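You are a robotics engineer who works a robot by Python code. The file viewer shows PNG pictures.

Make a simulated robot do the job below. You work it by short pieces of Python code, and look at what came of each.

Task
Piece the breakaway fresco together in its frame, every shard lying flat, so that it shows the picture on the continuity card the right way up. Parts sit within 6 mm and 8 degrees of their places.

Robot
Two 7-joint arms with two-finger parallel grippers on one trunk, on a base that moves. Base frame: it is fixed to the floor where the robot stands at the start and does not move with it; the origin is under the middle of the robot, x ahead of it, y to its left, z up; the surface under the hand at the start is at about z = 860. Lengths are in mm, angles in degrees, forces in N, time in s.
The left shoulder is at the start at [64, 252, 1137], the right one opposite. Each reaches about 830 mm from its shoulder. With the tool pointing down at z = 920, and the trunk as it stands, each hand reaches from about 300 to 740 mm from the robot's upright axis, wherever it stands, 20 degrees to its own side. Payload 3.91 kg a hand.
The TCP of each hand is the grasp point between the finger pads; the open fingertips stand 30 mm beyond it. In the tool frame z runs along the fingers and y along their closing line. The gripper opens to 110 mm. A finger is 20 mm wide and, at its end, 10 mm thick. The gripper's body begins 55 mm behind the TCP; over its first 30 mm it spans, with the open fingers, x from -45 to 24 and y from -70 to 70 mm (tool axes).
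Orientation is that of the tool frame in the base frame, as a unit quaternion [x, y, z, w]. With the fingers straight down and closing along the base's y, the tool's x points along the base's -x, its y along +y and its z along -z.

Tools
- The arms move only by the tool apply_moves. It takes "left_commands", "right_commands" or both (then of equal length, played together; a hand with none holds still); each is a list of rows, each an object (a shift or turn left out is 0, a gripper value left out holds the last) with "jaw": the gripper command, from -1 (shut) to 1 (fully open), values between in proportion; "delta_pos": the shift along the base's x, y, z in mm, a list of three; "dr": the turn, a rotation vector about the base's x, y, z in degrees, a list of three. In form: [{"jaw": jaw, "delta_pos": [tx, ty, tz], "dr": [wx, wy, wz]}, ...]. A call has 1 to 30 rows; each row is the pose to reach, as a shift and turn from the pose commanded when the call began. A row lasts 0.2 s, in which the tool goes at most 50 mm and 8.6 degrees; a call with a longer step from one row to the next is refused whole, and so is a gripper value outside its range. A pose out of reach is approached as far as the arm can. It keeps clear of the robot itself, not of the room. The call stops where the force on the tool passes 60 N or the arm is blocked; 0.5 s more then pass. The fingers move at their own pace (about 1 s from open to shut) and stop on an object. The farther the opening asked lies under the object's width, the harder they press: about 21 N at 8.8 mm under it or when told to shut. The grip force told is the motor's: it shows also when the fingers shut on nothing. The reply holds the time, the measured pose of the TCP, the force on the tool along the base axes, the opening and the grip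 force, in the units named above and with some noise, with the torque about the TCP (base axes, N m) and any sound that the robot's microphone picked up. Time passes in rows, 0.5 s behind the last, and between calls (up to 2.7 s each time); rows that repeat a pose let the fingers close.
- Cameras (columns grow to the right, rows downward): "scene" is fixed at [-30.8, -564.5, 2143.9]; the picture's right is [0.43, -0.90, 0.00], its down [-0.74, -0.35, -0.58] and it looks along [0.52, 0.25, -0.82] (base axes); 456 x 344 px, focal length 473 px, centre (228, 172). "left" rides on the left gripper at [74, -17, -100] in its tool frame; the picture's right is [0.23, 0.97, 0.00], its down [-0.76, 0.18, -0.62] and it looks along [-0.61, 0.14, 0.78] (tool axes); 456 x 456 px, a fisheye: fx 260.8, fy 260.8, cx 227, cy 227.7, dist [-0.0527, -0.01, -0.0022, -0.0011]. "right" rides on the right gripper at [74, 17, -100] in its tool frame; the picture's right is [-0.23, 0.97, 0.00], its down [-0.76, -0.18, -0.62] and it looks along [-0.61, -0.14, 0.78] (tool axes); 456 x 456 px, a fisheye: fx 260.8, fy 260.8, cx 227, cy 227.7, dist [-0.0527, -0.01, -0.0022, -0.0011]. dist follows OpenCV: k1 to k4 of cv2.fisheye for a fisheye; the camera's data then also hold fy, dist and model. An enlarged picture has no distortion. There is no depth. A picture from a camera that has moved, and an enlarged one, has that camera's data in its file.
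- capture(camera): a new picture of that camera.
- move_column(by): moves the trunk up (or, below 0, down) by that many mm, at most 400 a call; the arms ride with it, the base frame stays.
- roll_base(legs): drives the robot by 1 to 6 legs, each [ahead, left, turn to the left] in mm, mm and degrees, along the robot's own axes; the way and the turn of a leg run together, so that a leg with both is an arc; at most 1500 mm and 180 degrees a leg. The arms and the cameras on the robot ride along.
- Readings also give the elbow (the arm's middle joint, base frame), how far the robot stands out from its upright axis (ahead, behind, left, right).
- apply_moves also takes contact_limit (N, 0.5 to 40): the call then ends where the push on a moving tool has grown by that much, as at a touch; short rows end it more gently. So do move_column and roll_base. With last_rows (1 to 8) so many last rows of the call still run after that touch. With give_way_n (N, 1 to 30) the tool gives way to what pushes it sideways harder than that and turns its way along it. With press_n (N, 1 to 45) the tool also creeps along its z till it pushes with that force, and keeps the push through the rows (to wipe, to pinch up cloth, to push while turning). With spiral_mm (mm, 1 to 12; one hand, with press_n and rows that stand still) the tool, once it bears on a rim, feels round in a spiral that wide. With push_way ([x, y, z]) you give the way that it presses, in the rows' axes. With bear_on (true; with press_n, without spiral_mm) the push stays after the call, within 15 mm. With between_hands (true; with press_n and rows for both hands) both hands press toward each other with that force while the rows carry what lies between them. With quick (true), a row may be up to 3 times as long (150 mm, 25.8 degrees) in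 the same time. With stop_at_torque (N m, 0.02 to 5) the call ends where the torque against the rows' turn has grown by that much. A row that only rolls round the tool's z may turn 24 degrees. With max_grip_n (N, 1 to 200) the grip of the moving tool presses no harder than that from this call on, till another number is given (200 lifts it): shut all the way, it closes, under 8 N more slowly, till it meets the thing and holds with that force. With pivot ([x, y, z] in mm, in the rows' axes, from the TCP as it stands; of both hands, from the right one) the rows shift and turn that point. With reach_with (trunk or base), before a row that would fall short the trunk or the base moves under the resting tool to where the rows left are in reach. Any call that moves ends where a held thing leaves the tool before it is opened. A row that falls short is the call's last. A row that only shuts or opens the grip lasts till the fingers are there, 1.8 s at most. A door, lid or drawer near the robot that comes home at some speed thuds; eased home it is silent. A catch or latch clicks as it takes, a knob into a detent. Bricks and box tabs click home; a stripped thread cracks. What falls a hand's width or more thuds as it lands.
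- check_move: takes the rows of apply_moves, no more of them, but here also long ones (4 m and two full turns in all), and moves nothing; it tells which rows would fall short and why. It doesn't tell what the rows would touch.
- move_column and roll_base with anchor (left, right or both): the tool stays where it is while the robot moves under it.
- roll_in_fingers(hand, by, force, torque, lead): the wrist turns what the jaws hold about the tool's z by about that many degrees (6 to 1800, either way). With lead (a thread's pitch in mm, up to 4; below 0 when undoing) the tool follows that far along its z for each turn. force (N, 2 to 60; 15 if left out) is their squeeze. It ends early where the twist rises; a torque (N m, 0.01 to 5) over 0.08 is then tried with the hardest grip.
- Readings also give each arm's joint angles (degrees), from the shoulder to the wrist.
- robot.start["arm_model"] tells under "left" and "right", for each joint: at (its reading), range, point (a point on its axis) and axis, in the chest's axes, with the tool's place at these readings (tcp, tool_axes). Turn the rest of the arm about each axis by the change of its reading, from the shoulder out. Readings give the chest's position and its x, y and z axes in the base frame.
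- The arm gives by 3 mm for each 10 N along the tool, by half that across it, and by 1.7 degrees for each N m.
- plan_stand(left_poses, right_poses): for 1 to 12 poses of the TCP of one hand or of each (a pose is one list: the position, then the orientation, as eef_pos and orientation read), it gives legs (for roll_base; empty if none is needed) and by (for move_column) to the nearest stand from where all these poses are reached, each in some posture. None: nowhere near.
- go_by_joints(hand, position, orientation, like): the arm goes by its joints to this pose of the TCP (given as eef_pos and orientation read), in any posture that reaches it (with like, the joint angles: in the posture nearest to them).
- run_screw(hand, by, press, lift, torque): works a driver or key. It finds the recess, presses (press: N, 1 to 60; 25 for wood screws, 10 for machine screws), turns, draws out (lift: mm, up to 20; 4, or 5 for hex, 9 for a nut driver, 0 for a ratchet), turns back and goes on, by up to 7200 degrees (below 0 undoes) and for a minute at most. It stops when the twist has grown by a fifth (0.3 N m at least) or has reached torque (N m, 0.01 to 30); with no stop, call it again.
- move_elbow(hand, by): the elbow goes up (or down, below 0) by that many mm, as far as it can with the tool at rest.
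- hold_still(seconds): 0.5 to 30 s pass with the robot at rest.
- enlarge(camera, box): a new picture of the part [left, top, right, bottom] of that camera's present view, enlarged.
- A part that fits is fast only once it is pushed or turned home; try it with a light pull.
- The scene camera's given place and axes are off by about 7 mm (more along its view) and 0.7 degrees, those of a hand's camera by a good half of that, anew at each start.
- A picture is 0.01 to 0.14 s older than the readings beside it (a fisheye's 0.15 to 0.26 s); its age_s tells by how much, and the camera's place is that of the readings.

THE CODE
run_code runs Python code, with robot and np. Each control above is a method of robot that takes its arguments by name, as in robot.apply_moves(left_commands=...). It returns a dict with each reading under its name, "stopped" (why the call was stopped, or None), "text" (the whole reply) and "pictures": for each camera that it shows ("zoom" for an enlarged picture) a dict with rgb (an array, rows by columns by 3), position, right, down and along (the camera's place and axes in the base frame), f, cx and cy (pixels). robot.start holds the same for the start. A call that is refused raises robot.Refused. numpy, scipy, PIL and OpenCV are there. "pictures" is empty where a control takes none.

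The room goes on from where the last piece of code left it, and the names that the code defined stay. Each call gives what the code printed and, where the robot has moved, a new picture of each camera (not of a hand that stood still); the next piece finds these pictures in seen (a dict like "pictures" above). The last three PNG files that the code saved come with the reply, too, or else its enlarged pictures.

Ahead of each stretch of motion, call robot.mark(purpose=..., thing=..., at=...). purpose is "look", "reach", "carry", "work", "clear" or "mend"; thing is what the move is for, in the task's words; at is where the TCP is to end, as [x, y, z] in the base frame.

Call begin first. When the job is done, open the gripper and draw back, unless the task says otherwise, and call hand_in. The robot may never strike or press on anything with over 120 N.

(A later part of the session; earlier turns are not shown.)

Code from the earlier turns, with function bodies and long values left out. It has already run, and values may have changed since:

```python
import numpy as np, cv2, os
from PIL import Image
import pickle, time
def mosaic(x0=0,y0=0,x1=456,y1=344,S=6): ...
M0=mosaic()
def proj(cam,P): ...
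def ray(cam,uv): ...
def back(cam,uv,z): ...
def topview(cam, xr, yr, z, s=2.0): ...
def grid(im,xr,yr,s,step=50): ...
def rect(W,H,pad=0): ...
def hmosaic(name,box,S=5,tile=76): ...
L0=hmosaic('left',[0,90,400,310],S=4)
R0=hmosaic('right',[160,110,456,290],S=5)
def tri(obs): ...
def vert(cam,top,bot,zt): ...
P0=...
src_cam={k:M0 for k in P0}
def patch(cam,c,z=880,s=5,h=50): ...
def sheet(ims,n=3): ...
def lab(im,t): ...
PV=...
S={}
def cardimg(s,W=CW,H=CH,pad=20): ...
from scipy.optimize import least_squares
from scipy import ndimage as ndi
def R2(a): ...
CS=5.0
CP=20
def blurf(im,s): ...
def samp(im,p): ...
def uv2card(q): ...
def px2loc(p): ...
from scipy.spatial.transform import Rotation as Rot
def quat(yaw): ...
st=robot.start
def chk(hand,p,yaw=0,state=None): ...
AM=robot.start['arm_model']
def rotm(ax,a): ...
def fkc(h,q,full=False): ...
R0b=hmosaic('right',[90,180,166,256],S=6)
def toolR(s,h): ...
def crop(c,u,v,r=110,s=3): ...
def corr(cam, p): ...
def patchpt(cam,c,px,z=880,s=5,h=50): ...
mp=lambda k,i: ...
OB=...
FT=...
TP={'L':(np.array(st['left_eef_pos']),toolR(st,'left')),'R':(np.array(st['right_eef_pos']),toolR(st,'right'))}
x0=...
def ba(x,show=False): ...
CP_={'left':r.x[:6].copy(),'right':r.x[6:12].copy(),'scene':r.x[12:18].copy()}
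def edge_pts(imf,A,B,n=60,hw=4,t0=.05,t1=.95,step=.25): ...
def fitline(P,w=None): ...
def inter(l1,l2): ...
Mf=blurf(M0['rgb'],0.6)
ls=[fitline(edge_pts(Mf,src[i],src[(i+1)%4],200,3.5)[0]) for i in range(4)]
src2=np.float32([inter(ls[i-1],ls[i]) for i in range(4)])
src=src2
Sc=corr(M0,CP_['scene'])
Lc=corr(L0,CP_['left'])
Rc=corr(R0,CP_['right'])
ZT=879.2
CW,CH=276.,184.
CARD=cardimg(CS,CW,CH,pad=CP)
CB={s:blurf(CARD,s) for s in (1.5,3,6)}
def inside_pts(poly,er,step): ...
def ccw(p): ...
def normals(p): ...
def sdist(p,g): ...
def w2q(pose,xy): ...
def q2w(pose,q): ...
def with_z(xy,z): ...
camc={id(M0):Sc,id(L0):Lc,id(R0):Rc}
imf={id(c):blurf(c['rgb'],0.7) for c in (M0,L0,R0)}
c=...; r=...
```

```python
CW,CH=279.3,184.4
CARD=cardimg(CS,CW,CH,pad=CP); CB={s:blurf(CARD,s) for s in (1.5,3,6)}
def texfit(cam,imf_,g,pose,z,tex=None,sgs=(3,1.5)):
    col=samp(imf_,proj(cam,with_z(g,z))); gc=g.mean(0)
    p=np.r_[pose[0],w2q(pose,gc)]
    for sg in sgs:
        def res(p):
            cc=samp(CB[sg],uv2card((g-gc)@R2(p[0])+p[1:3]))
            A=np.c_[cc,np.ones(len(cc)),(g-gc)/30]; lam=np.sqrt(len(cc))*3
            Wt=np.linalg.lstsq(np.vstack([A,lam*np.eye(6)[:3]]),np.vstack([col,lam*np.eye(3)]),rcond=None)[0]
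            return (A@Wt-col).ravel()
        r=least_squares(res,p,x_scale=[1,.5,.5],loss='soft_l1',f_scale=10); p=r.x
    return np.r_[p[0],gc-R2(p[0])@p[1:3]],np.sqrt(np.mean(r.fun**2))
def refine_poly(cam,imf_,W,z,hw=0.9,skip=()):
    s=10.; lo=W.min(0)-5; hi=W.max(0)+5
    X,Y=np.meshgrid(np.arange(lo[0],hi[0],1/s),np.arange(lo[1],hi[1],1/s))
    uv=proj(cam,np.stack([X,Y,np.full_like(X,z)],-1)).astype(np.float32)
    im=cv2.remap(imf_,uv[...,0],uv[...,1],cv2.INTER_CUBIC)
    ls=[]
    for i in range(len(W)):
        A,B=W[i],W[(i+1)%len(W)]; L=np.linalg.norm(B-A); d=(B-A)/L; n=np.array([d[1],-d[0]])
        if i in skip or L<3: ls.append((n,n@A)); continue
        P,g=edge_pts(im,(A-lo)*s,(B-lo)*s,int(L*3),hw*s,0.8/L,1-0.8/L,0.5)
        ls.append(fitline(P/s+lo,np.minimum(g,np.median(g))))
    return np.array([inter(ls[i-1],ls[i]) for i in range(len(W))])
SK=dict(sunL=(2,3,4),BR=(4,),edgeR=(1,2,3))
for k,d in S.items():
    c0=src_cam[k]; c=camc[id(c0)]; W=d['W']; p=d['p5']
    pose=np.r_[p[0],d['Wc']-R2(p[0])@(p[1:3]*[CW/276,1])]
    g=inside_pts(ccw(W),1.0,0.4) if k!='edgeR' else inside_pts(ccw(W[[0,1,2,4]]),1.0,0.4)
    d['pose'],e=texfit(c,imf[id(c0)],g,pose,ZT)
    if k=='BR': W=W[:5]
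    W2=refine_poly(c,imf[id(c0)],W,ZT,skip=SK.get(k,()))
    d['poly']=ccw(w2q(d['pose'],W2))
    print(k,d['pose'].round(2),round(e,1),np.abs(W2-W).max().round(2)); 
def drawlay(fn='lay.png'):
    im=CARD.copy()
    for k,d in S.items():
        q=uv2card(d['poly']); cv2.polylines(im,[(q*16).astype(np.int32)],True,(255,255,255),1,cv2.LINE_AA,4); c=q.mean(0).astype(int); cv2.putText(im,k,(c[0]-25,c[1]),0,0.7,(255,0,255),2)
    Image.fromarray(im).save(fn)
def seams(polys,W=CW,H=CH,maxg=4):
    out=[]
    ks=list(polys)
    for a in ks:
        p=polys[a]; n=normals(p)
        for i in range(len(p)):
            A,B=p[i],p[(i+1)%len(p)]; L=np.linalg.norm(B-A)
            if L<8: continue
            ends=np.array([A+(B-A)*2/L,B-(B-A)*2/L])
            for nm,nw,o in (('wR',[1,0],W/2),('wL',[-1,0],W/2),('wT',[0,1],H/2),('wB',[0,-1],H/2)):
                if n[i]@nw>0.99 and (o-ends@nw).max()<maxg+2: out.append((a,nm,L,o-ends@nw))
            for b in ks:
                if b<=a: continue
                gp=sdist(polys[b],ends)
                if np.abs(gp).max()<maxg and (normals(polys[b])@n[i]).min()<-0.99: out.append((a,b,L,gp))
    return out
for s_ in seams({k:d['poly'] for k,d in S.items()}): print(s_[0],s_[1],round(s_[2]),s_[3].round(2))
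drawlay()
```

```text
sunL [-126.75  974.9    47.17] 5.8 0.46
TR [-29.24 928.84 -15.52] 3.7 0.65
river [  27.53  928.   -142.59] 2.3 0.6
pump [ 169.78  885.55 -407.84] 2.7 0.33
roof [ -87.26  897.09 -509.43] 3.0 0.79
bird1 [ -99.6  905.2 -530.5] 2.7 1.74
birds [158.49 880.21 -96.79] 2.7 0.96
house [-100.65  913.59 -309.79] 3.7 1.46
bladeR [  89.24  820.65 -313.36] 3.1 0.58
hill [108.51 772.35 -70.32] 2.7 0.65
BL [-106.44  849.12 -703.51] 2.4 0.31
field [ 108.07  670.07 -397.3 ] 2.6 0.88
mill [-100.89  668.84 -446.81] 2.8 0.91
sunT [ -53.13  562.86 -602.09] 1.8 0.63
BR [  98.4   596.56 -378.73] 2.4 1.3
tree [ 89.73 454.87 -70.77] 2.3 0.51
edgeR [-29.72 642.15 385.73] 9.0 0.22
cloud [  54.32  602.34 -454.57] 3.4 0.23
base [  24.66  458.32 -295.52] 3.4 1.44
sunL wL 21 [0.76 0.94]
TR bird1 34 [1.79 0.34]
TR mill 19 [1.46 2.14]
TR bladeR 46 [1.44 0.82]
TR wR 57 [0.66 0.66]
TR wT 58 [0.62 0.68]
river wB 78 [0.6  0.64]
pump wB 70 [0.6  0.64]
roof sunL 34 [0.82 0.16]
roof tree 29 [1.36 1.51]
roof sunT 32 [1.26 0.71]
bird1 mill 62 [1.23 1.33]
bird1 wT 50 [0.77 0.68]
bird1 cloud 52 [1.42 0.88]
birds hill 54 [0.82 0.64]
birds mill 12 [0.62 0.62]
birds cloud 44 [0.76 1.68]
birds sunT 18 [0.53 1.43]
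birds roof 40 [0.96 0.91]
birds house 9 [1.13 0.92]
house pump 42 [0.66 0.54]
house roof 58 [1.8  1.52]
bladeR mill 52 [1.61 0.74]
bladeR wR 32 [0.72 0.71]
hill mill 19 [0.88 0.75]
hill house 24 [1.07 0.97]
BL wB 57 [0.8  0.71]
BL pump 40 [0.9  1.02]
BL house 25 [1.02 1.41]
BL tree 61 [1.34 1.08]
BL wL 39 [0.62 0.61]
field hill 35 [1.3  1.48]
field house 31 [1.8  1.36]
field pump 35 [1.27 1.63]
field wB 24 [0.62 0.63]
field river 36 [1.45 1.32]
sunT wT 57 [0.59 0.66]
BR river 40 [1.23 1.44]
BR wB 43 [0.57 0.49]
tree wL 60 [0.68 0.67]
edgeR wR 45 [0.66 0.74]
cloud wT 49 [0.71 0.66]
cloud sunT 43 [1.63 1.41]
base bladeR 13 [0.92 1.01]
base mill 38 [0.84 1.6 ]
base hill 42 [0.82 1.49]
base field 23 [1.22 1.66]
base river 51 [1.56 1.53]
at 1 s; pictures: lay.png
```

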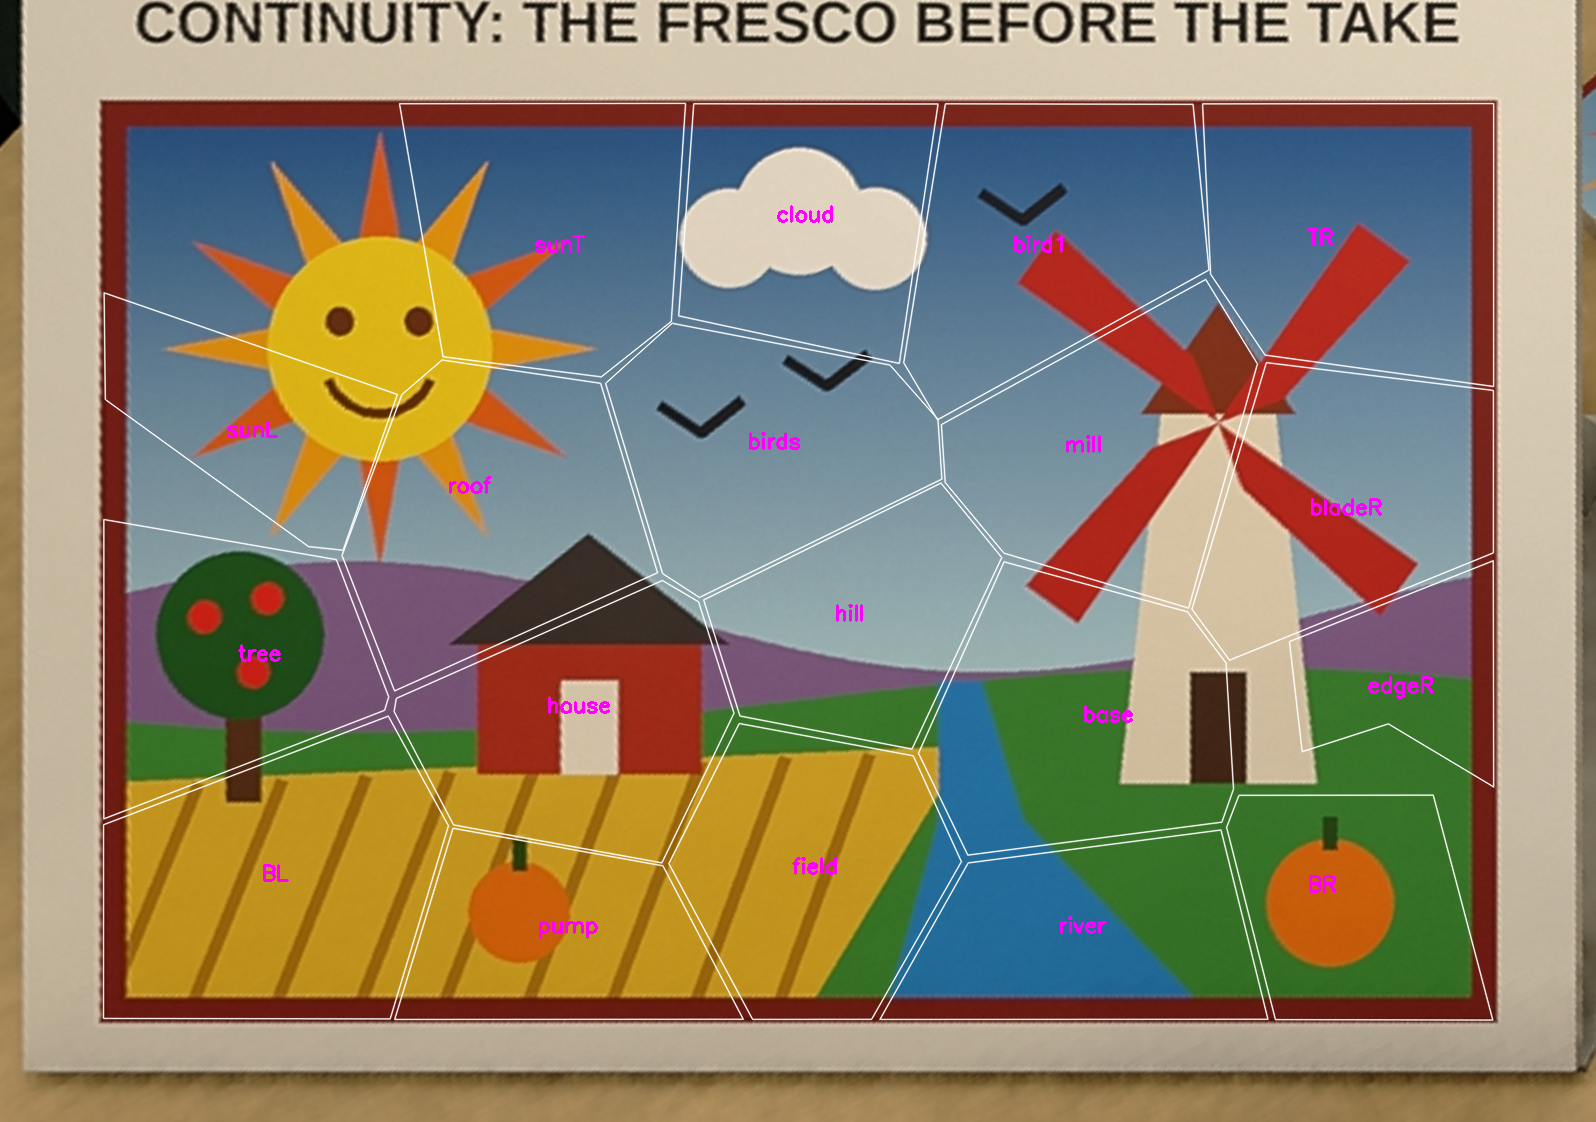

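```python
def clip(poly,n,o):
    out=[]
    for i in range(len(poly)):
        A,B=poly[i],poly[(i+1)%len(poly)]; a,b=A@n-o,B@n-o
        if a<=0: out.append(A)
        if a*b<0: out.append(A+(B-A)*a/(a-b))
    return np.array(out)
KS=list(S)+['TL']
def cell(seeds,i,ins,insw):
    p=np.array([[-1,-1],[1,-1],[1,1],[-1,1]],float)*[CW/2-insw,CH/2-insw]
    for j in range(len(seeds)):
        if j!=i:
            n=seeds[j]-seeds[i]; n=n/np.linalg.norm(n); p=clip(p,n,n@(seeds[i]+seeds[j])/2-ins)
    return p
def centroid(p):
    x,y=p[:,0],p[:,1]; c=x*np.roll(y,-1)-np.roll(x,-1)*y; A=c.sum()/2
    return np.array([((x+np.roll(x,-1))*c).sum(),((y+np.roll(y,-1))*c).sum()])/(6*A)
EP={}
for k,d in S.items():
    p=d['poly']; pts=[]
    for i in range(len(p)):
        A,B=p[i],p[(i+1)%len(p)]; L=np.linalg.norm(B-A)
        if L<6: continue
        m=(A+B)/2
        if k=='sunL' and m[0]>-135 and m[0]<-92 and m[1]<25: continue
        if k=='edgeR' and m[0]<135 and m[1]<-22: continue
        if k=='BR' and m[0]>130: continue
        pts+=[A+(B-A)*t for t in np.linspace(1.5/L,1-1.5/L,max(2,int(L/8)))]
    EP[k]=np.array(pts)
def vres(x,EP=EP,split=False):
    sd=x[:40].reshape(20,2); r={}
    for i,k in enumerate(KS):
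        if k not in EP: continue
        o=np.delete(sd,i,0); n=o-sd[i]; n/=np.linalg.norm(n,axis=1)[:,None]; off=(n*(o+sd[i])/2).sum(1)-x[40]
        n=np.vstack([n,[[1,0],[-1,0],[0,1],[0,-1]]]); off=np.r_[off,np.array([CW,CW,CH,CH])/2-x[41]]
        r[k]=(EP[k]@n.T-off).max(1)
    return r if split else np.concatenate(list(r.values()))
sd0=np.array([centroid(S[k]['poly']) for k in KS[:-1]]+[[-108,68]])
r=least_squares(vres,np.r_[sd0.ravel(),.65,.65]); r=least_squares(vres,r.x,loss='soft_l1',f_scale=.15)
print(r.x[40:],np.sqrt(np.mean(r.fun**2)),np.abs(r.fun).max())
VX=r.x.copy()
POLY={k:cell(VX[:40].reshape(20,2),i,VX[40],VX[41]) for i,k in enumerate(KS)}
def drawP(P,fn='lay.png',extra=None):
    im=CARD.copy()
    for k,p in P.items():
        q=uv2card(p); cv2.polylines(im,[(q*16).astype(np.int32)],True,(255,255,255),1,cv2.LINE_AA,4); c=uv2card(centroid(p)[None])[0].astype(int); cv2.putText(im,k,(c[0]-25,c[1]),0,0.7,(255,0,255),2)
    if extra: extra(im)
    Image.fromarray(im).save(fn)
drawP(POLY)
print({k:np.abs(v).max().round(2) for k,v in vres(VX,split=True).items()})
```

```text
[0.6099 0.6613] 0.1857804107512017 1.0536909121559432
{'sunL': np.float64(0.88), 'TR': np.float64(0.17), 'river': np.float64(0.15), 'pump': np.float64(0.27), 'roof': np.float64(0.32), 'bird1': np.float64(0.97), 'birds': np.float64(0.59), 'house': np.float64(0.46), 'bladeR': np.float64(0.45), 'hill': np.float64(0.41), 'BL': np.float64(0.16), 'field': np.float64(0.25), 'mill': np.float64(1.05), 'sunT': np.float64(0.54), 'BR': np.float64(0.19), 'tree': np.float64(0.14), 'edgeR': np.float64(0.08), 'cloud': np.float64(0.33), 'base': np.float64(0.31)}
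at 1 s; pictures: lay.png
```

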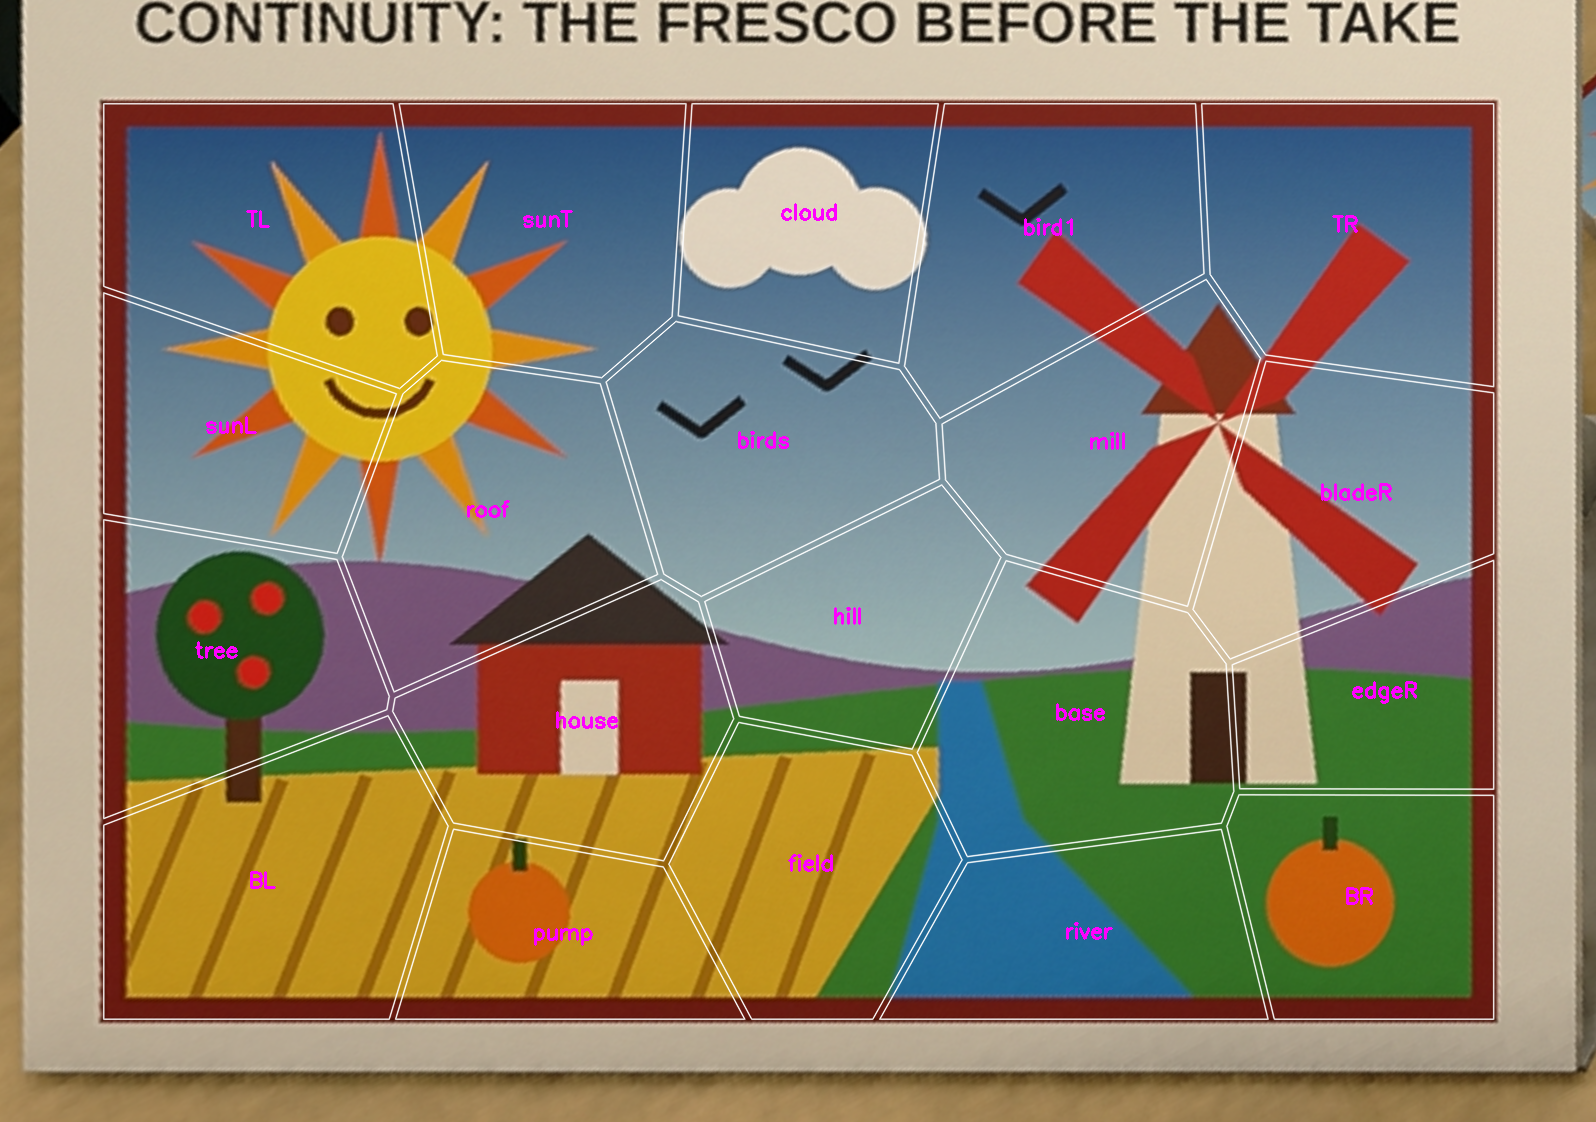

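```python
def rectpoly(c,ex,ey,x0,x1,y0,y1): return ccw(np.array([c+ex*x+ey*y for x,y in ((x0,y0),(x1,y0),(x1,y1),(x0,y1))]))
def sep(p,q):
    return max((((q@normals(p).T)-(normals(p)*p).sum(1)).min(0)).max(),(((p@normals(q).T)-(normals(q)*q).sum(1)).min(0)).max())
def grasps(k):
    p=POLY[k]; n=normals(p); com=centroid(p); out=[]
    for i in range(len(p)):
        A,B=p[i],p[(i+1)%len(p)]; L=np.linalg.norm(B-A)
        if L<14: continue
        ex=(B-A)/L; ey=-n[i]
        loc=np.c_[(p-A)@ex,(p-A)@ey]
        for x0 in np.arange(0,L+.01,1.0):
            lo,hi=max(0,x0-9.5),min(L,x0+9.5)
            st_=clip(clip(loc,np.array([1.,0]),x0+9.5),np.array([-1.,0]),-(x0-9.5))
            j=st_[:,1].argmax(); xc,w=st_[j]
            near=clip(st_,np.array([0,-1.]),-(w-0.6)); xm=centroid(near)[0] if len(near)>2 else xc
            if abs(abs(xc-x0)-9.5)<1e-6:
                nn=normals(loc); e=np.argmax(np.array([xc,w])@nn.T-(nn*loc).sum(1)); al=np.degrees(np.arccos(np.clip(nn[e][1],-1,1)))
            else:
                al=0
                if abs(xc-x0)>7:  continue
            mg=min(xm-lo,hi-xm)
            off=abs((com-A)@ex-xm)
            if al>24 or hi-lo<13: continue
            cost=al*0.5+max(0,5-mg)*1.5+off*0.4+max(0,17-(hi-lo))*0.5
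            c=A+ex*x0+ey*w/2
            fps=[rectpoly(c,ex,ey,-11.5,11.5,w/2,w/2+15),rectpoly(c,ex,ey,-11.5,11.5,-w/2-15,-w/2)]
            blk=frozenset(o for o in KS if o!=k and any(sep(f,POLY[o])<0 for f in fps))
            out.append(dict(cost=cost,edge=i,c=c,ey=ey,w=w,al=al,mg=mg,off=off,blk=blk,ov=hi-lo))
    best={}
    for g in sorted(out,key=lambda g:g['cost']): best.setdefault((g['edge'],g['blk']),g)
    return sorted(best.values(),key=lambda g:g['cost'])
GR={k:grasps(k) for k in KS}
for k in KS:
    print(k)
    for g in GR[k][:6]: print('   c%.1f e%d dir %4.0f w%.0f al%.0f mg%.1f off%.0f ov%.0f'%(g['cost'],g['edge'],np.degrees(np.arctan2(g['ey'][1],g['ey'][0]))%180,g['w'],g['al'],g['mg'],g['off'],g['ov']),sorted(g['blk']))
```

```text
c7.1 e3 dir   71 w42 al0 mg5.9 off18 ov19 ['TL', 'tree']
   c10.5 e1 dir   80 w39 al9 mg1.2 off0 ov19 ['TL', 'tree']
   c11.3 e2 dir  160 w62 al0 mg2.0 off17 ov18 ['TL', 'roof']
   c12.9 e1 dir   80 w38 al9 mg1.2 off6 ov19 ['TL', 'roof', 'tree']
TR
   c3.0 e0 dir    0 w57 al3 mg4.0 off0 ov19 ['bird1', 'mill']
   c3.5 e3 dir   35 w66 al0 mg4.2 off6 ov18 ['bird1', 'mill']
   c4.2 e3 dir   35 w66 al0 mg3.7 off6 ov19 ['bird1', 'bladeR', 'mill']
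   c5.3 e2 dir    3 w58 al3 mg4.0 off6 ov17 ['bird1', 'mill']
   c5.7 e3 dir   35 w66 al0 mg2.7 off6 ov18 ['bladeR', 'mill']
   c5.9 e0 dir    0 w58 al3 mg4.0 off8 ov19 ['bird1']
river
   c2.2 e1 dir   14 w75 al0 mg6.8 off5 ov19 ['BR', 'field']
   c9.0 e0 dir   90 w35 al7 mg1.5 off0 ov19 ['base']
   c9.0 e2 dir   97 w35 al7 mg1.5 off0 ov19 ['base']
   c9.9 e0 dir   90 w38 al0 mg8.3 off25 ov19 ['BR', 'base', 'edgeR']
   c10.6 e2 dir   97 w34 al7 mg1.5 off4 ov19 ['base', 'field']
   c11.8 e0 dir   90 w34 al7 mg1.5 off7 ov19 ['base', 'field']
pump
   c1.6 e3 dir  163 w67 al0 mg5.3 off4 ov19 ['BL', 'field']
   c5.9 e1 dir   28 w62 al0 mg1.5 off2 ov18 ['BL', 'field', 'house']
   c8.0 e0 dir   90 w38 al0 mg5.1 off20 ov19 ['BL', 'house']
   c11.0 e0 dir   90 w34 al10 mg1.1 off0 ov19 ['house']
   c11.1 e2 dir   80 w34 al10 mg1.1 off0 ov19 ['field', 'house']
   c11.5 e2 dir   80 w35 al10 mg1.1 off1 ov19 ['house']
roof
   c0.3 e0 dir  160 w60 al0 mg5.4 off1 ov19 ['birds', 'hill', 'house', 'sunL']
   c0.6 e3 dir   17 w59 al0 mg5.6 off2 ov19 ['birds', 'sunL', 'tree']
   c1.2 e0 dir  160 w60 al0 mg4.4 off1 ov19 ['TL', 'birds', 'hill', 'house', 'sunL']
   c1.3 e2 dir  114 w57 al0 mg5.2 off3 ov19 ['TL', 'house', 'sunL', 'sunT']
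   c1.3 e2 dir  114 w57 al0 mg8.2 off3 ov19 ['TL', 'house', 'sunT']
   c5.6 e1 dir   21 w59 al4 mg2.7 off0 ov19 ['birds', 'sunL', 'tree']
bird1
   c0.8 e2 dir  171 w56 al0 mg5.5 off2 ov19 ['TR', 'cloud', 'mill']
   c1.7 e2 dir  171 w56 al0 mg4.5 off2 ov19 ['TR', 'bladeR', 'cloud', 'mill']
   c2.1 e4 dir  119 w55 al0 mg5.3 off5 ov19 ['cloud', 'mill']
   c11.9 e0 dir    3 w56 al11 mg1.0 off0 ov19 ['TR', 'cloud']
   c11.9 e2 dir  171 w56 al11 mg1.0 off0 ov19 ['TR', 'cloud']
   c14.9 e0 dir    3 w57 al11 mg1.0 off8 ov19 ['TR', 'cloud', 'mill']
birds
   c1.9 e2 dir  116 w52 al0 mg5.3 off5 ov19 ['cloud', 'hill', 'sunT']
   c2.2 e0 dir   17 w61 al0 mg5.4 off6 ov19 ['bird1', 'mill', 'roof']
   c2.2 e0 dir   17 w61 al0 mg6.6 off6 ov19 ['bird1', 'house', 'mill', 'roof']
   c2.4 e5 dir   78 w53 al0 mg5.9 off6 ov19 ['cloud', 'hill', 'house']
   c2.4 e5 dir   78 w53 al0 mg8.1 off6 ov19 ['cloud', 'hill', 'house', 'roof']
   c5.3 e5 dir   78 w53 al0 mg3.1 off6 ov19 ['cloud', 'hill', 'house', 'roof', 'sunT']
house
   c1.7 e1 dir  114 w52 al0 mg5.0 off4 ov19 ['field', 'pump', 'roof']
   c4.1 e3 dir   29 w64 al0 mg9.1 off10 ov19 ['BL', 'birds', 'hill']
   c4.1 e3 dir   29 w64 al0 mg6.9 off10 ov18 ['BL', 'birds', 'hill', 'tree']
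   c4.4 e4 dir   80 w55 al0 mg6.0 off11 ov19 ['birds', 'pump', 'roof']
   c4.4 e4 dir   80 w55 al0 mg9.0 off11 ov19 ['birds', 'field', 'pump', 'roof']
   c4.4 e4 dir   80 w55 al0 mg8.0 off11 ov18 ['birds', 'field', 'hill', 'pump', 'roof']
bladeR
   c0.5 e2 dir  164 w55 al0 mg5.9 off1 ov19 ['edgeR', 'mill']
   c1.7 e4 dir  112 w53 al0 mg5.5 off4 ov19 ['TR', 'edgeR', 'mill']
   c12.9 e1 dir   82 w60 al0 mg1.3 off18 ov17 ['TR', 'base', 'edgeR', 'mill']
   c14.8 e2 dir  164 w54 al16 mg0.7 off0 ov19 ['mill']
   c14.9 e0 dir    0 w54 al16 mg0.7 off0 ov19 ['mill']
   c16.0 e2 dir  164 w53 al16 mg0.7 off3 ov19 ['TR', 'mill']
hill
   c0.4 e0 dir   39 w61 al0 mg8.7 off1 ov18 ['base', 'field', 'house', 'mill']
   c0.4 e0 dir   39 w61 al0 mg8.7 off1 ov18 ['base', 'birds', 'field', 'house', 'mill']
   c0.4 e0 dir   39 w61 al0 mg7.2 off1 ov17 ['birds', 'field', 'house', 'mill']
   c0.5 e1 dir  116 w45 al0 mg5.9 off1 ov19 ['base', 'birds', 'field']
   c1.9 e2 dir   17 w59 al0 mg8.4 off5 ov18 ['base', 'birds', 'house', 'mill']
   c1.9 e2 dir   17 w59 al0 mg6.9 off5 ov19 ['base', 'house', 'mill']
BL
   c0.7 e1 dir  163 w66 al0 mg5.5 off2 ov19 ['pump', 'tree']
   c4.7 e3 dir  111 w57 al0 mg6.6 off12 ov19 ['pump', 'tree']
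   c11.9 e4 dir    0 w69 al0 mg0.5 off12 ov16 ['house', 'pump']
   c12.5 e2 dir   29 w79 al0 mg-0.8 off6 ov14 ['house', 'pump']
   c15.2 e1 dir  163 w65 al17 mg0.7 off0 ov18 ['pump']
   c15.2 e4 dir    0 w65 al17 mg0.7 off0 ov19 ['pump']
field
   c1.9 e5 dir   28 w53 al2 mg4.6 off0 ov19 ['base', 'pump', 'river']
   c2.3 e3 dir   79 w58 al0 mg5.3 off6 ov19 ['hill', 'house', 'pump']
   c2.3 e3 dir   79 w58 al0 mg7.7 off6 ov19 ['hill', 'pump']
   c2.5 e2 dir   26 w53 al2 mg4.6 off1 ov16 ['base', 'pump', 'river']
   c2.7 e5 dir   28 w53 al0 mg8.2 off7 ov18 ['base', 'hill', 'house', 'pump']
   c3.3 e5 dir   28 w53 al2 mg4.6 off4 ov19 ['base', 'pump']
mill
   c0.9 e1 dir  119 w56 al0 mg7.2 off2 ov19 ['base', 'bird1', 'bladeR', 'edgeR']
   c2.1 e5 dir  164 w57 al0 mg5.7 off5 ov19 ['bird1', 'birds', 'bladeR', 'hill']
   c2.1 e5 dir  164 w57 al0 mg6.7 off5 ov19 ['bird1', 'birds', 'bladeR']
   c2.1 e5 dir  164 w57 al0 mg7.7 off5 ov19 ['bird1', 'birds', 'bladeR', 'cloud']
   c3.4 e4 dir   74 w64 al0 mg5.2 off8 ov19 ['TR', 'base', 'bird1']
   c3.6 e4 dir   74 w64 al0 mg4.8 off8 ov19 ['TR', 'base', 'bird1', 'bladeR']
sunT
   c2.5 e3 dir  131 w68 al0 mg5.3 off6 ov18 ['TL', 'birds', 'roof']
   c2.5 e3 dir  131 w68 al0 mg5.3 off6 ov18 ['TL', 'birds', 'cloud', 'roof']
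   c3.8 e0 dir   90 w55 al0 mg5.5 off10 ov19 ['birds', 'roof']
   c4.3 e3 dir  131 w68 al0 mg3.8 off6 ov17 ['TL', 'birds', 'cloud']
   c7.5 e1 dir   10 w56 al0 mg6.8 off19 ov18 ['TL', 'cloud']
   c9.5 e4 dir  176 w57 al0 mg4.5 off22 ov18 ['TL', 'cloud']
BR
   c0.2 e0 dir   90 w45 al0 mg9.4 off0 ov19 ['edgeR']
   c0.2 e2 dir   90 w45 al0 mg9.4 off0 ov19 ['edgeR']
   c3.8 e2 dir   90 w45 al0 mg9.4 off9 ov19 ['edgeR', 'river']
   c4.6 e0 dir   90 w45 al0 mg7.9 off11 ov18 ['edgeR', 'river']
   c5.2 e2 dir   90 w45 al0 mg6.2 off13 ov19 ['base', 'edgeR', 'river']
   c5.7 e4 dir   14 w53 al0 mg6.0 off14 ov19 ['edgeR', 'river']
tree
   c3.2 e3 dir    0 w57 al0 mg5.7 off8 ov19 ['BL', 'house', 'roof']
   c4.7 e4 dir  111 w56 al0 mg6.8 off12 ov19 ['BL', 'sunL']
   c7.0 e2 dir   80 w59 al0 mg9.4 off17 ov19 ['BL', 'sunL']
   c15.4 e3 dir    0 w57 al10 mg0.7 off9 ov19 ['BL', 'house']
   c17.3 e3 dir    0 w54 al21 mg0.5 off0 ov19 ['roof']
   c17.7 e3 dir    0 w55 al21 mg0.5 off1 ov19 ['house', 'roof']
edgeR
   c1.3 e0 dir    0 w52 al0 mg7.2 off3 ov19 ['base', 'bladeR']
   c1.4 e0 dir    0 w52 al0 mg5.3 off3 ov19 ['base', 'bladeR', 'mill']
   c4.3 e0 dir    0 w52 al3 mg3.3 off0 ov19 ['base']
   c4.5 e2 dir    3 w52 al3 mg3.3 off0 ov19 ['BR', 'base']
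   c4.5 e2 dir    3 w52 al3 mg3.3 off1 ov19 ['base']
   c5.8 e1 dir  112 w43 al0 mg5.1 off14 ov19 ['BR', 'bladeR']
cloud
   c6.5 e1 dir  176 w47 al5 mg2.3 off0 ov19 ['bird1', 'sunT']
   c6.6 e3 dir  171 w47 al5 mg2.3 off0 ov19 ['bird1', 'sunT']
   c7.1 e0 dir   90 w52 al0 mg8.7 off18 ov18 ['bird1', 'birds', 'mill']
   c7.1 e0 dir   90 w52 al0 mg6.3 off18 ov19 ['bird1', 'birds']
   c8.1 e1 dir  176 w47 al5 mg2.3 off4 ov19 ['bird1', 'birds', 'sunT']
   c9.3 e2 dir   78 w52 al0 mg4.1 off20 ov19 ['bird1', 'birds']
base
   c0.8 e1 dir   26 w63 al0 mg8.3 off2 ov18 ['bladeR', 'edgeR', 'field', 'hill']
   c0.8 e1 dir   26 w63 al0 mg8.7 off2 ov19 ['bladeR', 'edgeR', 'field']
   c0.8 e1 dir   26 w63 al0 mg6.7 off2 ov19 ['bladeR', 'edgeR', 'field', 'river']
   c1.6 e1 dir   26 w63 al0 mg5.3 off2 ov16 ['bladeR', 'edgeR', 'field', 'hill', 'mill']
   c1.7 e0 dir  155 w61 al0 mg5.6 off4 ov19 ['BR', 'edgeR', 'hill', 'river']
   c1.9 e4 dir    3 w63 al0 mg9.0 off5 ov19 ['edgeR', 'field', 'hill']
TL
   c1.9 e4 dir   10 w63 al0 mg5.2 off5 ov19 ['sunL', 'sunT']
   c5.8 e2 dir   71 w53 al0 mg7.2 off14 ov19 ['sunL', 'sunT']
   c10.9 e1 dir    0 w62 al10 mg1.1 off0 ov19 ['sunT']
   c11.0 e4 dir   10 w63 al10 mg1.1 off0 ov19 ['sunT']
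   c16.2 e2 dir   71 w48 al19 mg0.6 off0 ov19 ['sunL']
   c16.2 e0 dir   90 w48 al19 mg0.6 off0 ov19 ['sunL']
at 1 s; pictures: none, as the robot has not moved
```

```python
from functools import lru_cache
TA=-11.1
def ab2xy(ab): return np.asarray(ab,float)@R2(TA).T
def xy2ab(xy): return np.asarray(xy,float)@R2(TA)
def Rz(a): return rotm([0,0,1],a)
T0=np.diag([-1.,1,-1])
def Tyaw(y): return Rz(y)@T0
_q4=np.linspace(11,150,600); _w=np.array([np.array([30,0,-332.8])+rotm([0,-1,0],a)@[-30,0,-307.2] for a in _q4]); _d=np.linalg.norm(_w,axis=1)
RNG=np.array(AM['left']['range'])
PSI=np.arange(-180,180,4.)
def ik_all(h,P,T,cpos,C,psi=PSI):
    sg=1 if h=='left' else -1
    Wp=P-T[:,2]*190; Sx=np.array([20,252*sg,0.]); w=(Wp-cpos)@C-Sx; d=np.linalg.norm(w)
    if d>_d[0] or d<_d[-1]: return None
    q4=np.interp(-d,-_d,_q4); R4=rotm([0,-1,0],q4); w0=np.array([30,0,-332.8])+R4@[-30,0,-307.2]
    e1=w/d; dn=np.array([0,0,-1.])@C; e2=dn-e1*(dn@e1); e2/=np.linalg.norm(e2)
    f1=w0/np.linalg.norm(w0); f2=np.array([30,0,-332.8]); f2=f2-f1*(f2@f1); f2/=np.linalg.norm(f2)
    R0_=np.array([e1,e2,np.cross(e1,e2)]).T@np.array([f1,f2,np.cross(f1,f2)])
    Rs=Rot.from_rotvec(np.outer(np.radians(psi)*sg,e1)).as_matrix()@R0_   # psi>0: elbow outward
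    e=Rot.from_matrix(Rs).as_euler('YXZ',degrees=True)
    Rw=np.transpose(Rs@R4,(0,2,1))@(C.T@T)@T0
    f=Rot.from_matrix(Rw).as_euler('ZYZ',degrees=True)
    wr=lambda a:(a+180)%360-180
    q1=-e[:,0]; q1=np.where(q1<-128,q1+360,q1)
    qa=np.c_[q1,sg*e[:,1],sg*e[:,2],np.full(len(e),q4),sg*f[:,0],-f[:,1],sg*f[:,2]]
    qb=qa.copy(); qb[:,4]=wr(qa[:,4]+180); qb[:,5]*=-1; qb[:,6]=wr(qa[:,6]+180)
    E=(Rs@np.array([30,0,-332.8])+Sx)@C.T+cpos
    return np.array([qa,qb]),E,Wp
def margin(q): return np.minimum(q-RNG[:,0],RNG[:,1]-q)
C0=np.array(st['chest axes']).T; cp0=np.array(st['chest position'])
Q,E,_=ik_all('left',np.array(st['left_eef_pos']),toolR(st,'left'),cp0,C0)
i=np.argmin(np.linalg.norm(E-st['left_elbow'],axis=1)); print(PSI[i],Q[:,i].round(0),E[i])
def stand(a,b,hd,dz=0):
    xy=ab2xy([a,b]); R=Rz(TA+hd)
    return np.r_[xy,0]+R@[43,3.7,1145+dz], R@C0
for p in ([450,-250,903],[650,-250,903],[350,100,903],[300,-100,903],[500,150,903],[400,-650,903]):
    Q,E,_=ik_all('right',np.array(p,float),Tyaw(0),cp0,C0)
    print(p)
    for b in (0,1):
        ok=margin(Q[b])[:,:6].min(1)>3
        for i in np.nonzero(ok)[0][::5]: print('  ',b,PSI[i],Q[b,i].round(0),E[i].round(0))
```

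```text
84.0 [[ 127.    7.  -73.   91.  101. -108.   88.]
 [ 127.    7.  -73.   91.  -79.  108.  -92.]] [ 389.8625  261.0162 1204.8854]
[450, -250, 903]
   0 64.0 [  79.   47.  -50.  116.   71. -109.   57.] [ 267. -481. 1001.]
   0 84.0 [102.  54. -80. 116.  82. -92.  61.] [ 276. -505. 1086.]
   0 104.0 [ 129.   52. -113.  116.   91.  -75.   62.] [ 286. -499. 1174.]
   0 124.0 [ 149.   42. -139.  116.  102.  -57.   60.] [ 295. -463. 1254.]
   1 64.0 [  79.   47.  -50.  116. -109.  109. -123.] [ 267. -481. 1001.]
   1 84.0 [ 102.   54.  -80.  116.  -98.   92. -119.] [ 276. -505. 1086.]
   1 104.0 [ 129.   52. -113.  116.  -89.   75. -118.] [ 286. -499. 1174.]
   1 124.0 [ 149.   42. -139.  116.  -78.   57. -120.] [ 295. -463. 1254.]
[650, -250, 903]
   0 -140.0 [ 135.  -18.  144.   58. -134.  -63.  -21.] [ 377. -168. 1212.]
   0 -32.0 [  88.  -15.   29.   58.  -35. -111.  -16.] [ 362. -183. 1004.]
   0 48.0 [  93.   20.  -45.   58.   50. -106.   23.] [ 365. -347. 1027.]
   0 68.0 [101.  25. -66.  58.  69. -97.  28.] [ 367. -371. 1065.]
   0 88.0 [112.  28. -88.  58.  86. -87.  31.] [ 371. -380. 1109.]
   0 108.0 [ 122.   26. -110.   58.  104.  -77.   30.] [ 374. -374. 1153.]
   0 128.0 [ 131.   21. -131.   58.  122.  -68.   26.] [ 377. -353. 1193.]
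   1 -140.0 [135. -18. 144.  58.  46.  63. 159.] [ 377. -168. 1212.]
   1 -32.0 [ 88. -15.  29.  58. 145. 111. 164.] [ 362. -183. 1004.]
   1 48.0 [  93.   20.  -45.   58. -130.  106. -157.] [ 365. -347. 1027.]
   1 68.0 [ 101.   25.  -66.   58. -111.   97. -152.] [ 367. -371. 1065.]
   1 88.0 [ 112.   28.  -88.   58.  -94.   87. -149.] [ 371. -380. 1109.]
   1 108.0 [ 122.   26. -110.   58.  -76.   77. -150.] [ 374. -374. 1153.]
   1 128.0 [ 131.   21. -131.   58.  -58.   68. -154.] [ 377. -353. 1193.]
[350, 100, 903]
   0 60.0 [  91.   -5.  -75.  100.   66. -110.   98.] [ 363. -194. 1000.]
   0 80.0 [106.  -3. -88. 100.  80. -95. 103.] [ 388. -206. 1074.]
   0 100.0 [ 120.   -4. -100.  100.   92.  -79.  104.] [ 393. -200. 1152.]
   0 120.0 [ 135.   -8. -112.  100.  105.  -63.  101.] [ 376. -178. 1225.]
   0 140.0 [ 148.  -15. -123.  100.  121.  -48.   94.] [ 341. -142. 1285.]
   1 60.0 [  91.   -5.  -75.  100. -114.  110.  -82.] [ 363. -194. 1000.]
   1 80.0 [ 106.   -3.  -88.  100. -100.   95.  -77.] [ 388. -206. 1074.]
   1 100.0 [ 120.   -4. -100.  100.  -88.   79.  -76.] [ 393. -200. 1152.]
   1 120.0 [ 135.   -8. -112.  100.  -75.   63.  -79.] [ 376. -178. 1225.]
   1 140.0 [ 148.  -15. -123.  100.  -59.   48.  -86.] [ 341. -142. 1285.]
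[300, -100, 903]
   0 68.0 [  89.   30.  -74.  138.   75. -108.  103.] [ 336. -393. 1004.]
   0 88.0 [110.  32. -94. 138.  81. -90. 107.] [ 360. -403. 1100.]
   0 108.0 [ 131.   28. -112.  138.   86.  -70.  109.] [ 365. -383. 1198.]
   0 128.0 [ 147.   19. -128.  138.   92.  -51.  109.] [ 350. -337. 1285.]
   0 148.0 [ 161.    6. -139.  138.   99.  -32.  106.] [ 319. -269. 1351.]
   1 68.0 [  89.   30.  -74.  138. -105.  108.  -77.] [ 336. -393. 1004.]
   1 88.0 [110.  32. -94. 138. -99.  90. -73.] [ 360. -403. 1100.]
   1 108.0 [ 131.   28. -112.  138.  -94.   70.  -71.] [ 365. -383. 1198.]
   1 128.0 [ 147.   19. -128.  138.  -88.   51.  -71.] [ 350. -337. 1285.]
   1 148.0 [ 161.    6. -139.  138.  -81.   32.  -74.] [ 319. -269. 1351.]
[500, 150, 903]
   0 52.0 [  96.  -20.  -64.   55.   54. -103.   65.] [ 352. -116. 1040.]
   0 72.0 [105. -17. -79.  55.  72. -95.  70.] [ 367. -128. 1076.]
   0 92.0 [114. -16. -94.  55.  90. -85.  71.] [ 373. -130. 1118.]
   0 112.0 [ 123.  -18. -110.   55.  108.  -76.   70.] [ 370. -122. 1158.]
   1 52.0 [  96.  -20.  -64.   55. -126.  103. -115.] [ 352. -116. 1040.]
   1 72.0 [ 105.  -17.  -79.   55. -108.   95. -110.] [ 367. -128. 1076.]
   1 92.0 [ 114.  -16.  -94.   55.  -90.   85. -109.] [ 373. -130. 1118.]
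   1 112.0 [ 123.  -18. -110.   55.  -72.   76. -110.] [ 370. -122. 1158.]
[400, -650, 903]
   0 -164.0 [ 156.   31.  138.   82. -157.  -45.  -65.] [ 290. -441. 1292.]
   0 -144.0 [ 146.   22.  127.   82. -132.  -53.  -80.] [ 333. -402. 1264.]
   0 -124.0 [ 134.   16.  115.   82. -113.  -64.  -89.] [ 365. -370. 1217.]
   0 -104.0 [122.  12. 103.  82. -97. -77. -92.] [ 382. -349. 1158.]
   0 -84.0 [109.  10.  90.  82. -82. -91. -92.] [ 382. -342. 1094.]
   0 -64.0 [  96.   12.   77.   82.  -67. -104.  -89.] [ 365. -350. 1032.]
   0 56.0 [  38.   65.   12.   82.   61. -109.  -13.] [ 118. -557. 1009.]
   0 76.0 [ 33.  77.   1.  82.  76. -96.  -8.] [ 101. -578. 1068.]
   0 96.0 [ 122.   89. -102.   82.   91.  -82.   -7.] [ 101. -585. 1133.]
   1 -172.0 [160.  35. 142.  82.  12.  43. 122.] [ 271. -458. 1298.]
   1 -152.0 [150.  26. 132.  82.  38.  49. 105.] [ 317. -417. 1278.]
   1 -132.0 [139.  18. 120.  82.  60.  59.  94.] [ 354. -381. 1238.]
   1 -112.0 [127.  13. 108.  82.  77.  72.  89.] [ 378. -356. 1183.]
   1 -92.0 [114.  10.  95.  82.  92.  85.  87.] [ 384. -343. 1120.]
   1 -72.0 [102.  11.  82.  82. 107.  99.  89.] [ 374. -345. 1056.]
   1 -52.0 [ 89.  14.  69.  82. 123. 111.  95.] [ 348. -361.  998.]
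   1 68.0 [  35.   72.    6.   82. -110.  101.  170.] [ 106. -571. 1043.]
   1 88.0 [ 38.  85. -13.  82. -95.  88. 173.] [  99. -584. 1107.]
at 1 s; pictures: none, as the robot has not moved
```

```python
FR=np.r_[-90+TA,(np.array([494.2,-70.8])+[728.9,167.2])/2]
def pickxy(k): return q2w(S[k]['pose'],centroid(POLY[k])[None])[0]
def placexy(k): return q2w(FR,centroid(POLY[k])[None])[0]
PS2=np.array([72.,84,96,108])
def score(h,xy,cpos,C,z=905):
    r=ik_all(h,np.r_[xy,z],Tyaw(0),cpos,C,PS2)
    if r is None: return -50
    q=r[0][0]; m=margin(q)[:,:6]; m[:,1]=np.minimum(m[:,1],80-q[:,1]); m[:,3]=np.minimum((144-q[:,3]),q[:,3]-28)
    hd=np.degrees(np.arctan2(C[1,0],C[0,0])); pb=(xy-cpos[:2])@R2(hd)
    body=(pb[0]-190)/5 if abs(pb[1])<330 else 50
    return min(m.min(1).max(),body)
def search(tg,As,Bs,Hs,dz=0,top=6):
    out=[]
    for a in As:
        for b in Bs:
            for hd in Hs:
                cpos,C=stand(a,b,hd,dz); s=[]
                for h,nm,xy in tg:
                    s.append((score(h,xy,cpos,C),nm))
                    if s[-1][0]<-5: break
                out.append((min(s)[0],a,b,hd,[(n,round(v)) for v,n in sorted(s)[:3]]))
    out.sort(key=lambda o:-o[0])
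    for o in out[:top]: print(round(o[0],1),o[1:])
def tgs(h,ks): return [(h,k,pickxy(k)) for k in ks]+[(h,k+'_pl',placexy(k)) for k in ks]
for k in S: print(k,xy2ab(pickxy(k)).round(0),xy2ab(placexy(k)).round(0))
t0=time.time()
print('S1 all'); search(tgs('right',['tree','base','BR','cloud','sunT','mill','field','hill','bladeR'])+tgs('left',['edgeR']),range(60,260,20),range(-40,200,20),range(-20,31,10))
print('S1 small'); search(tgs('right',['tree','base','BR','cloud','sunT'])+tgs('left',['edgeR']),range(0,260,20),range(-40,200,20),range(-20,31,10))
print('S2'); search(tgs('right',['bird1','river','pump','roof','BL','house','birds']),range(240,390,20),range(-200,100,20),range(10,61,10))
print('S2 all'); search(tgs('right',['bird1','river','pump','roof','BL','house','birds','mill','field','hill','bladeR']),range(240,390,20),range(-200,100,20),range(10,61,10))
print(time.time()-t0)
```

```text
sunL [1020.  325.] [617. 279.]
TR [1041.  191.] [657.  53.]
river [1031.   16.] [515. 107.]
pump [ 994. -153.] [515. 213.]
roof [ 972. -265.] [600. 227.]
bird1 [1057. -394.] [656. 115.]
birds [885.  51.] [614. 172.]
house [923. -85.] [558. 209.]
bladeR [834. -44.] [603.  56.]
hill [776.  96.] [578. 153.]
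BL [ 913. -416.] [525. 270.]
field [ 787. -228.] [529. 162.]
mill [ 765. -373.] [613. 102.]
sunT [ 676. -399.] [658. 215.]
BR [ 685. -126.] [522.  51.]
tree [501. -92.] [571. 281.]
edgeR [657. 439.] [564.  49.]
cloud [ 617. -300.] [659. 164.]
base [ 571. -195.] [559. 109.]
S1 all
7.2 (120, 60, 10, [('tree', 7), ('bladeR', 9), ('sunT', 10)])
6.7 (100, -20, 20, [('sunT', 7), ('hill', 7), ('tree', 8)])
6.4 (160, 100, 0, [('tree', 6), ('tree_pl', 7), ('bladeR', 11)])
6.4 (100, 0, 20, [('sunT', 6), ('tree', 6), ('cloud', 8)])
6.2 (120, 80, 10, [('tree', 6), ('sunT', 9), ('cloud', 9)])
6.2 (200, 180, -10, [('tree', 6), ('mill', 10), ('tree_pl', 10)])
S1 small
15.6 (100, 160, 0, [('tree_pl', 16), ('edgeR_pl', 16), ('cloud', 17)])
13.5 (120, 180, 0, [('tree', 14), ('edgeR_pl', 14), ('base', 14)])
13.3 (120, 160, 0, [('tree', 13), ('cloud', 15), ('base', 16)])
13.3 (80, 160, 0, [('sunT', 13), ('tree_pl', 14), ('edgeR_pl', 15)])
12.8 (120, 140, 0, [('tree_pl', 13), ('tree', 13), ('cloud', 15)])
12.7 (100, 180, 0, [('edgeR_pl', 13), ('cloud', 16), ('base', 16)])
S2
10.5 (360, -140, 60, [('house', 11), ('river', 11), ('river_pl', 12)])
10.0 (340, -140, 60, [('house', 10), ('river', 12), ('pump', 12)])
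10.0 (340, -120, 60, [('river', 10), ('river_pl', 10), ('house', 12)])
9.8 (320, -120, 60, [('river_pl', 10), ('river', 11), ('house', 11)])
9.7 (380, -140, 60, [('river_pl', 10), ('house', 11), ('river', 11)])
9.6 (380, -160, 60, [('house', 10), ('pump', 12), ('BL', 13)])
S2 all
7.4 (300, -60, 30, [('river_pl', 7), ('BL', 8), ('BL_pl', 8)])
7.2 (260, -100, 40, [('roof', 7), ('bird1', 8), ('river', 9)])
6.6 (280, -140, 40, [('bird1', 7), ('mill', 7), ('roof', 9)])
6.3 (280, -40, 30, [('BL', 6), ('river_pl', 9), ('field', 9)])
6.3 (260, -80, 40, [('roof', 6), ('bird1', 7), ('field', 11)])
5.7 (280, -120, 40, [('bird1', 6), ('roof', 8), ('mill', 9)])
13.36599349975586
at 1 s; pictures: none, as the robot has not moved
```

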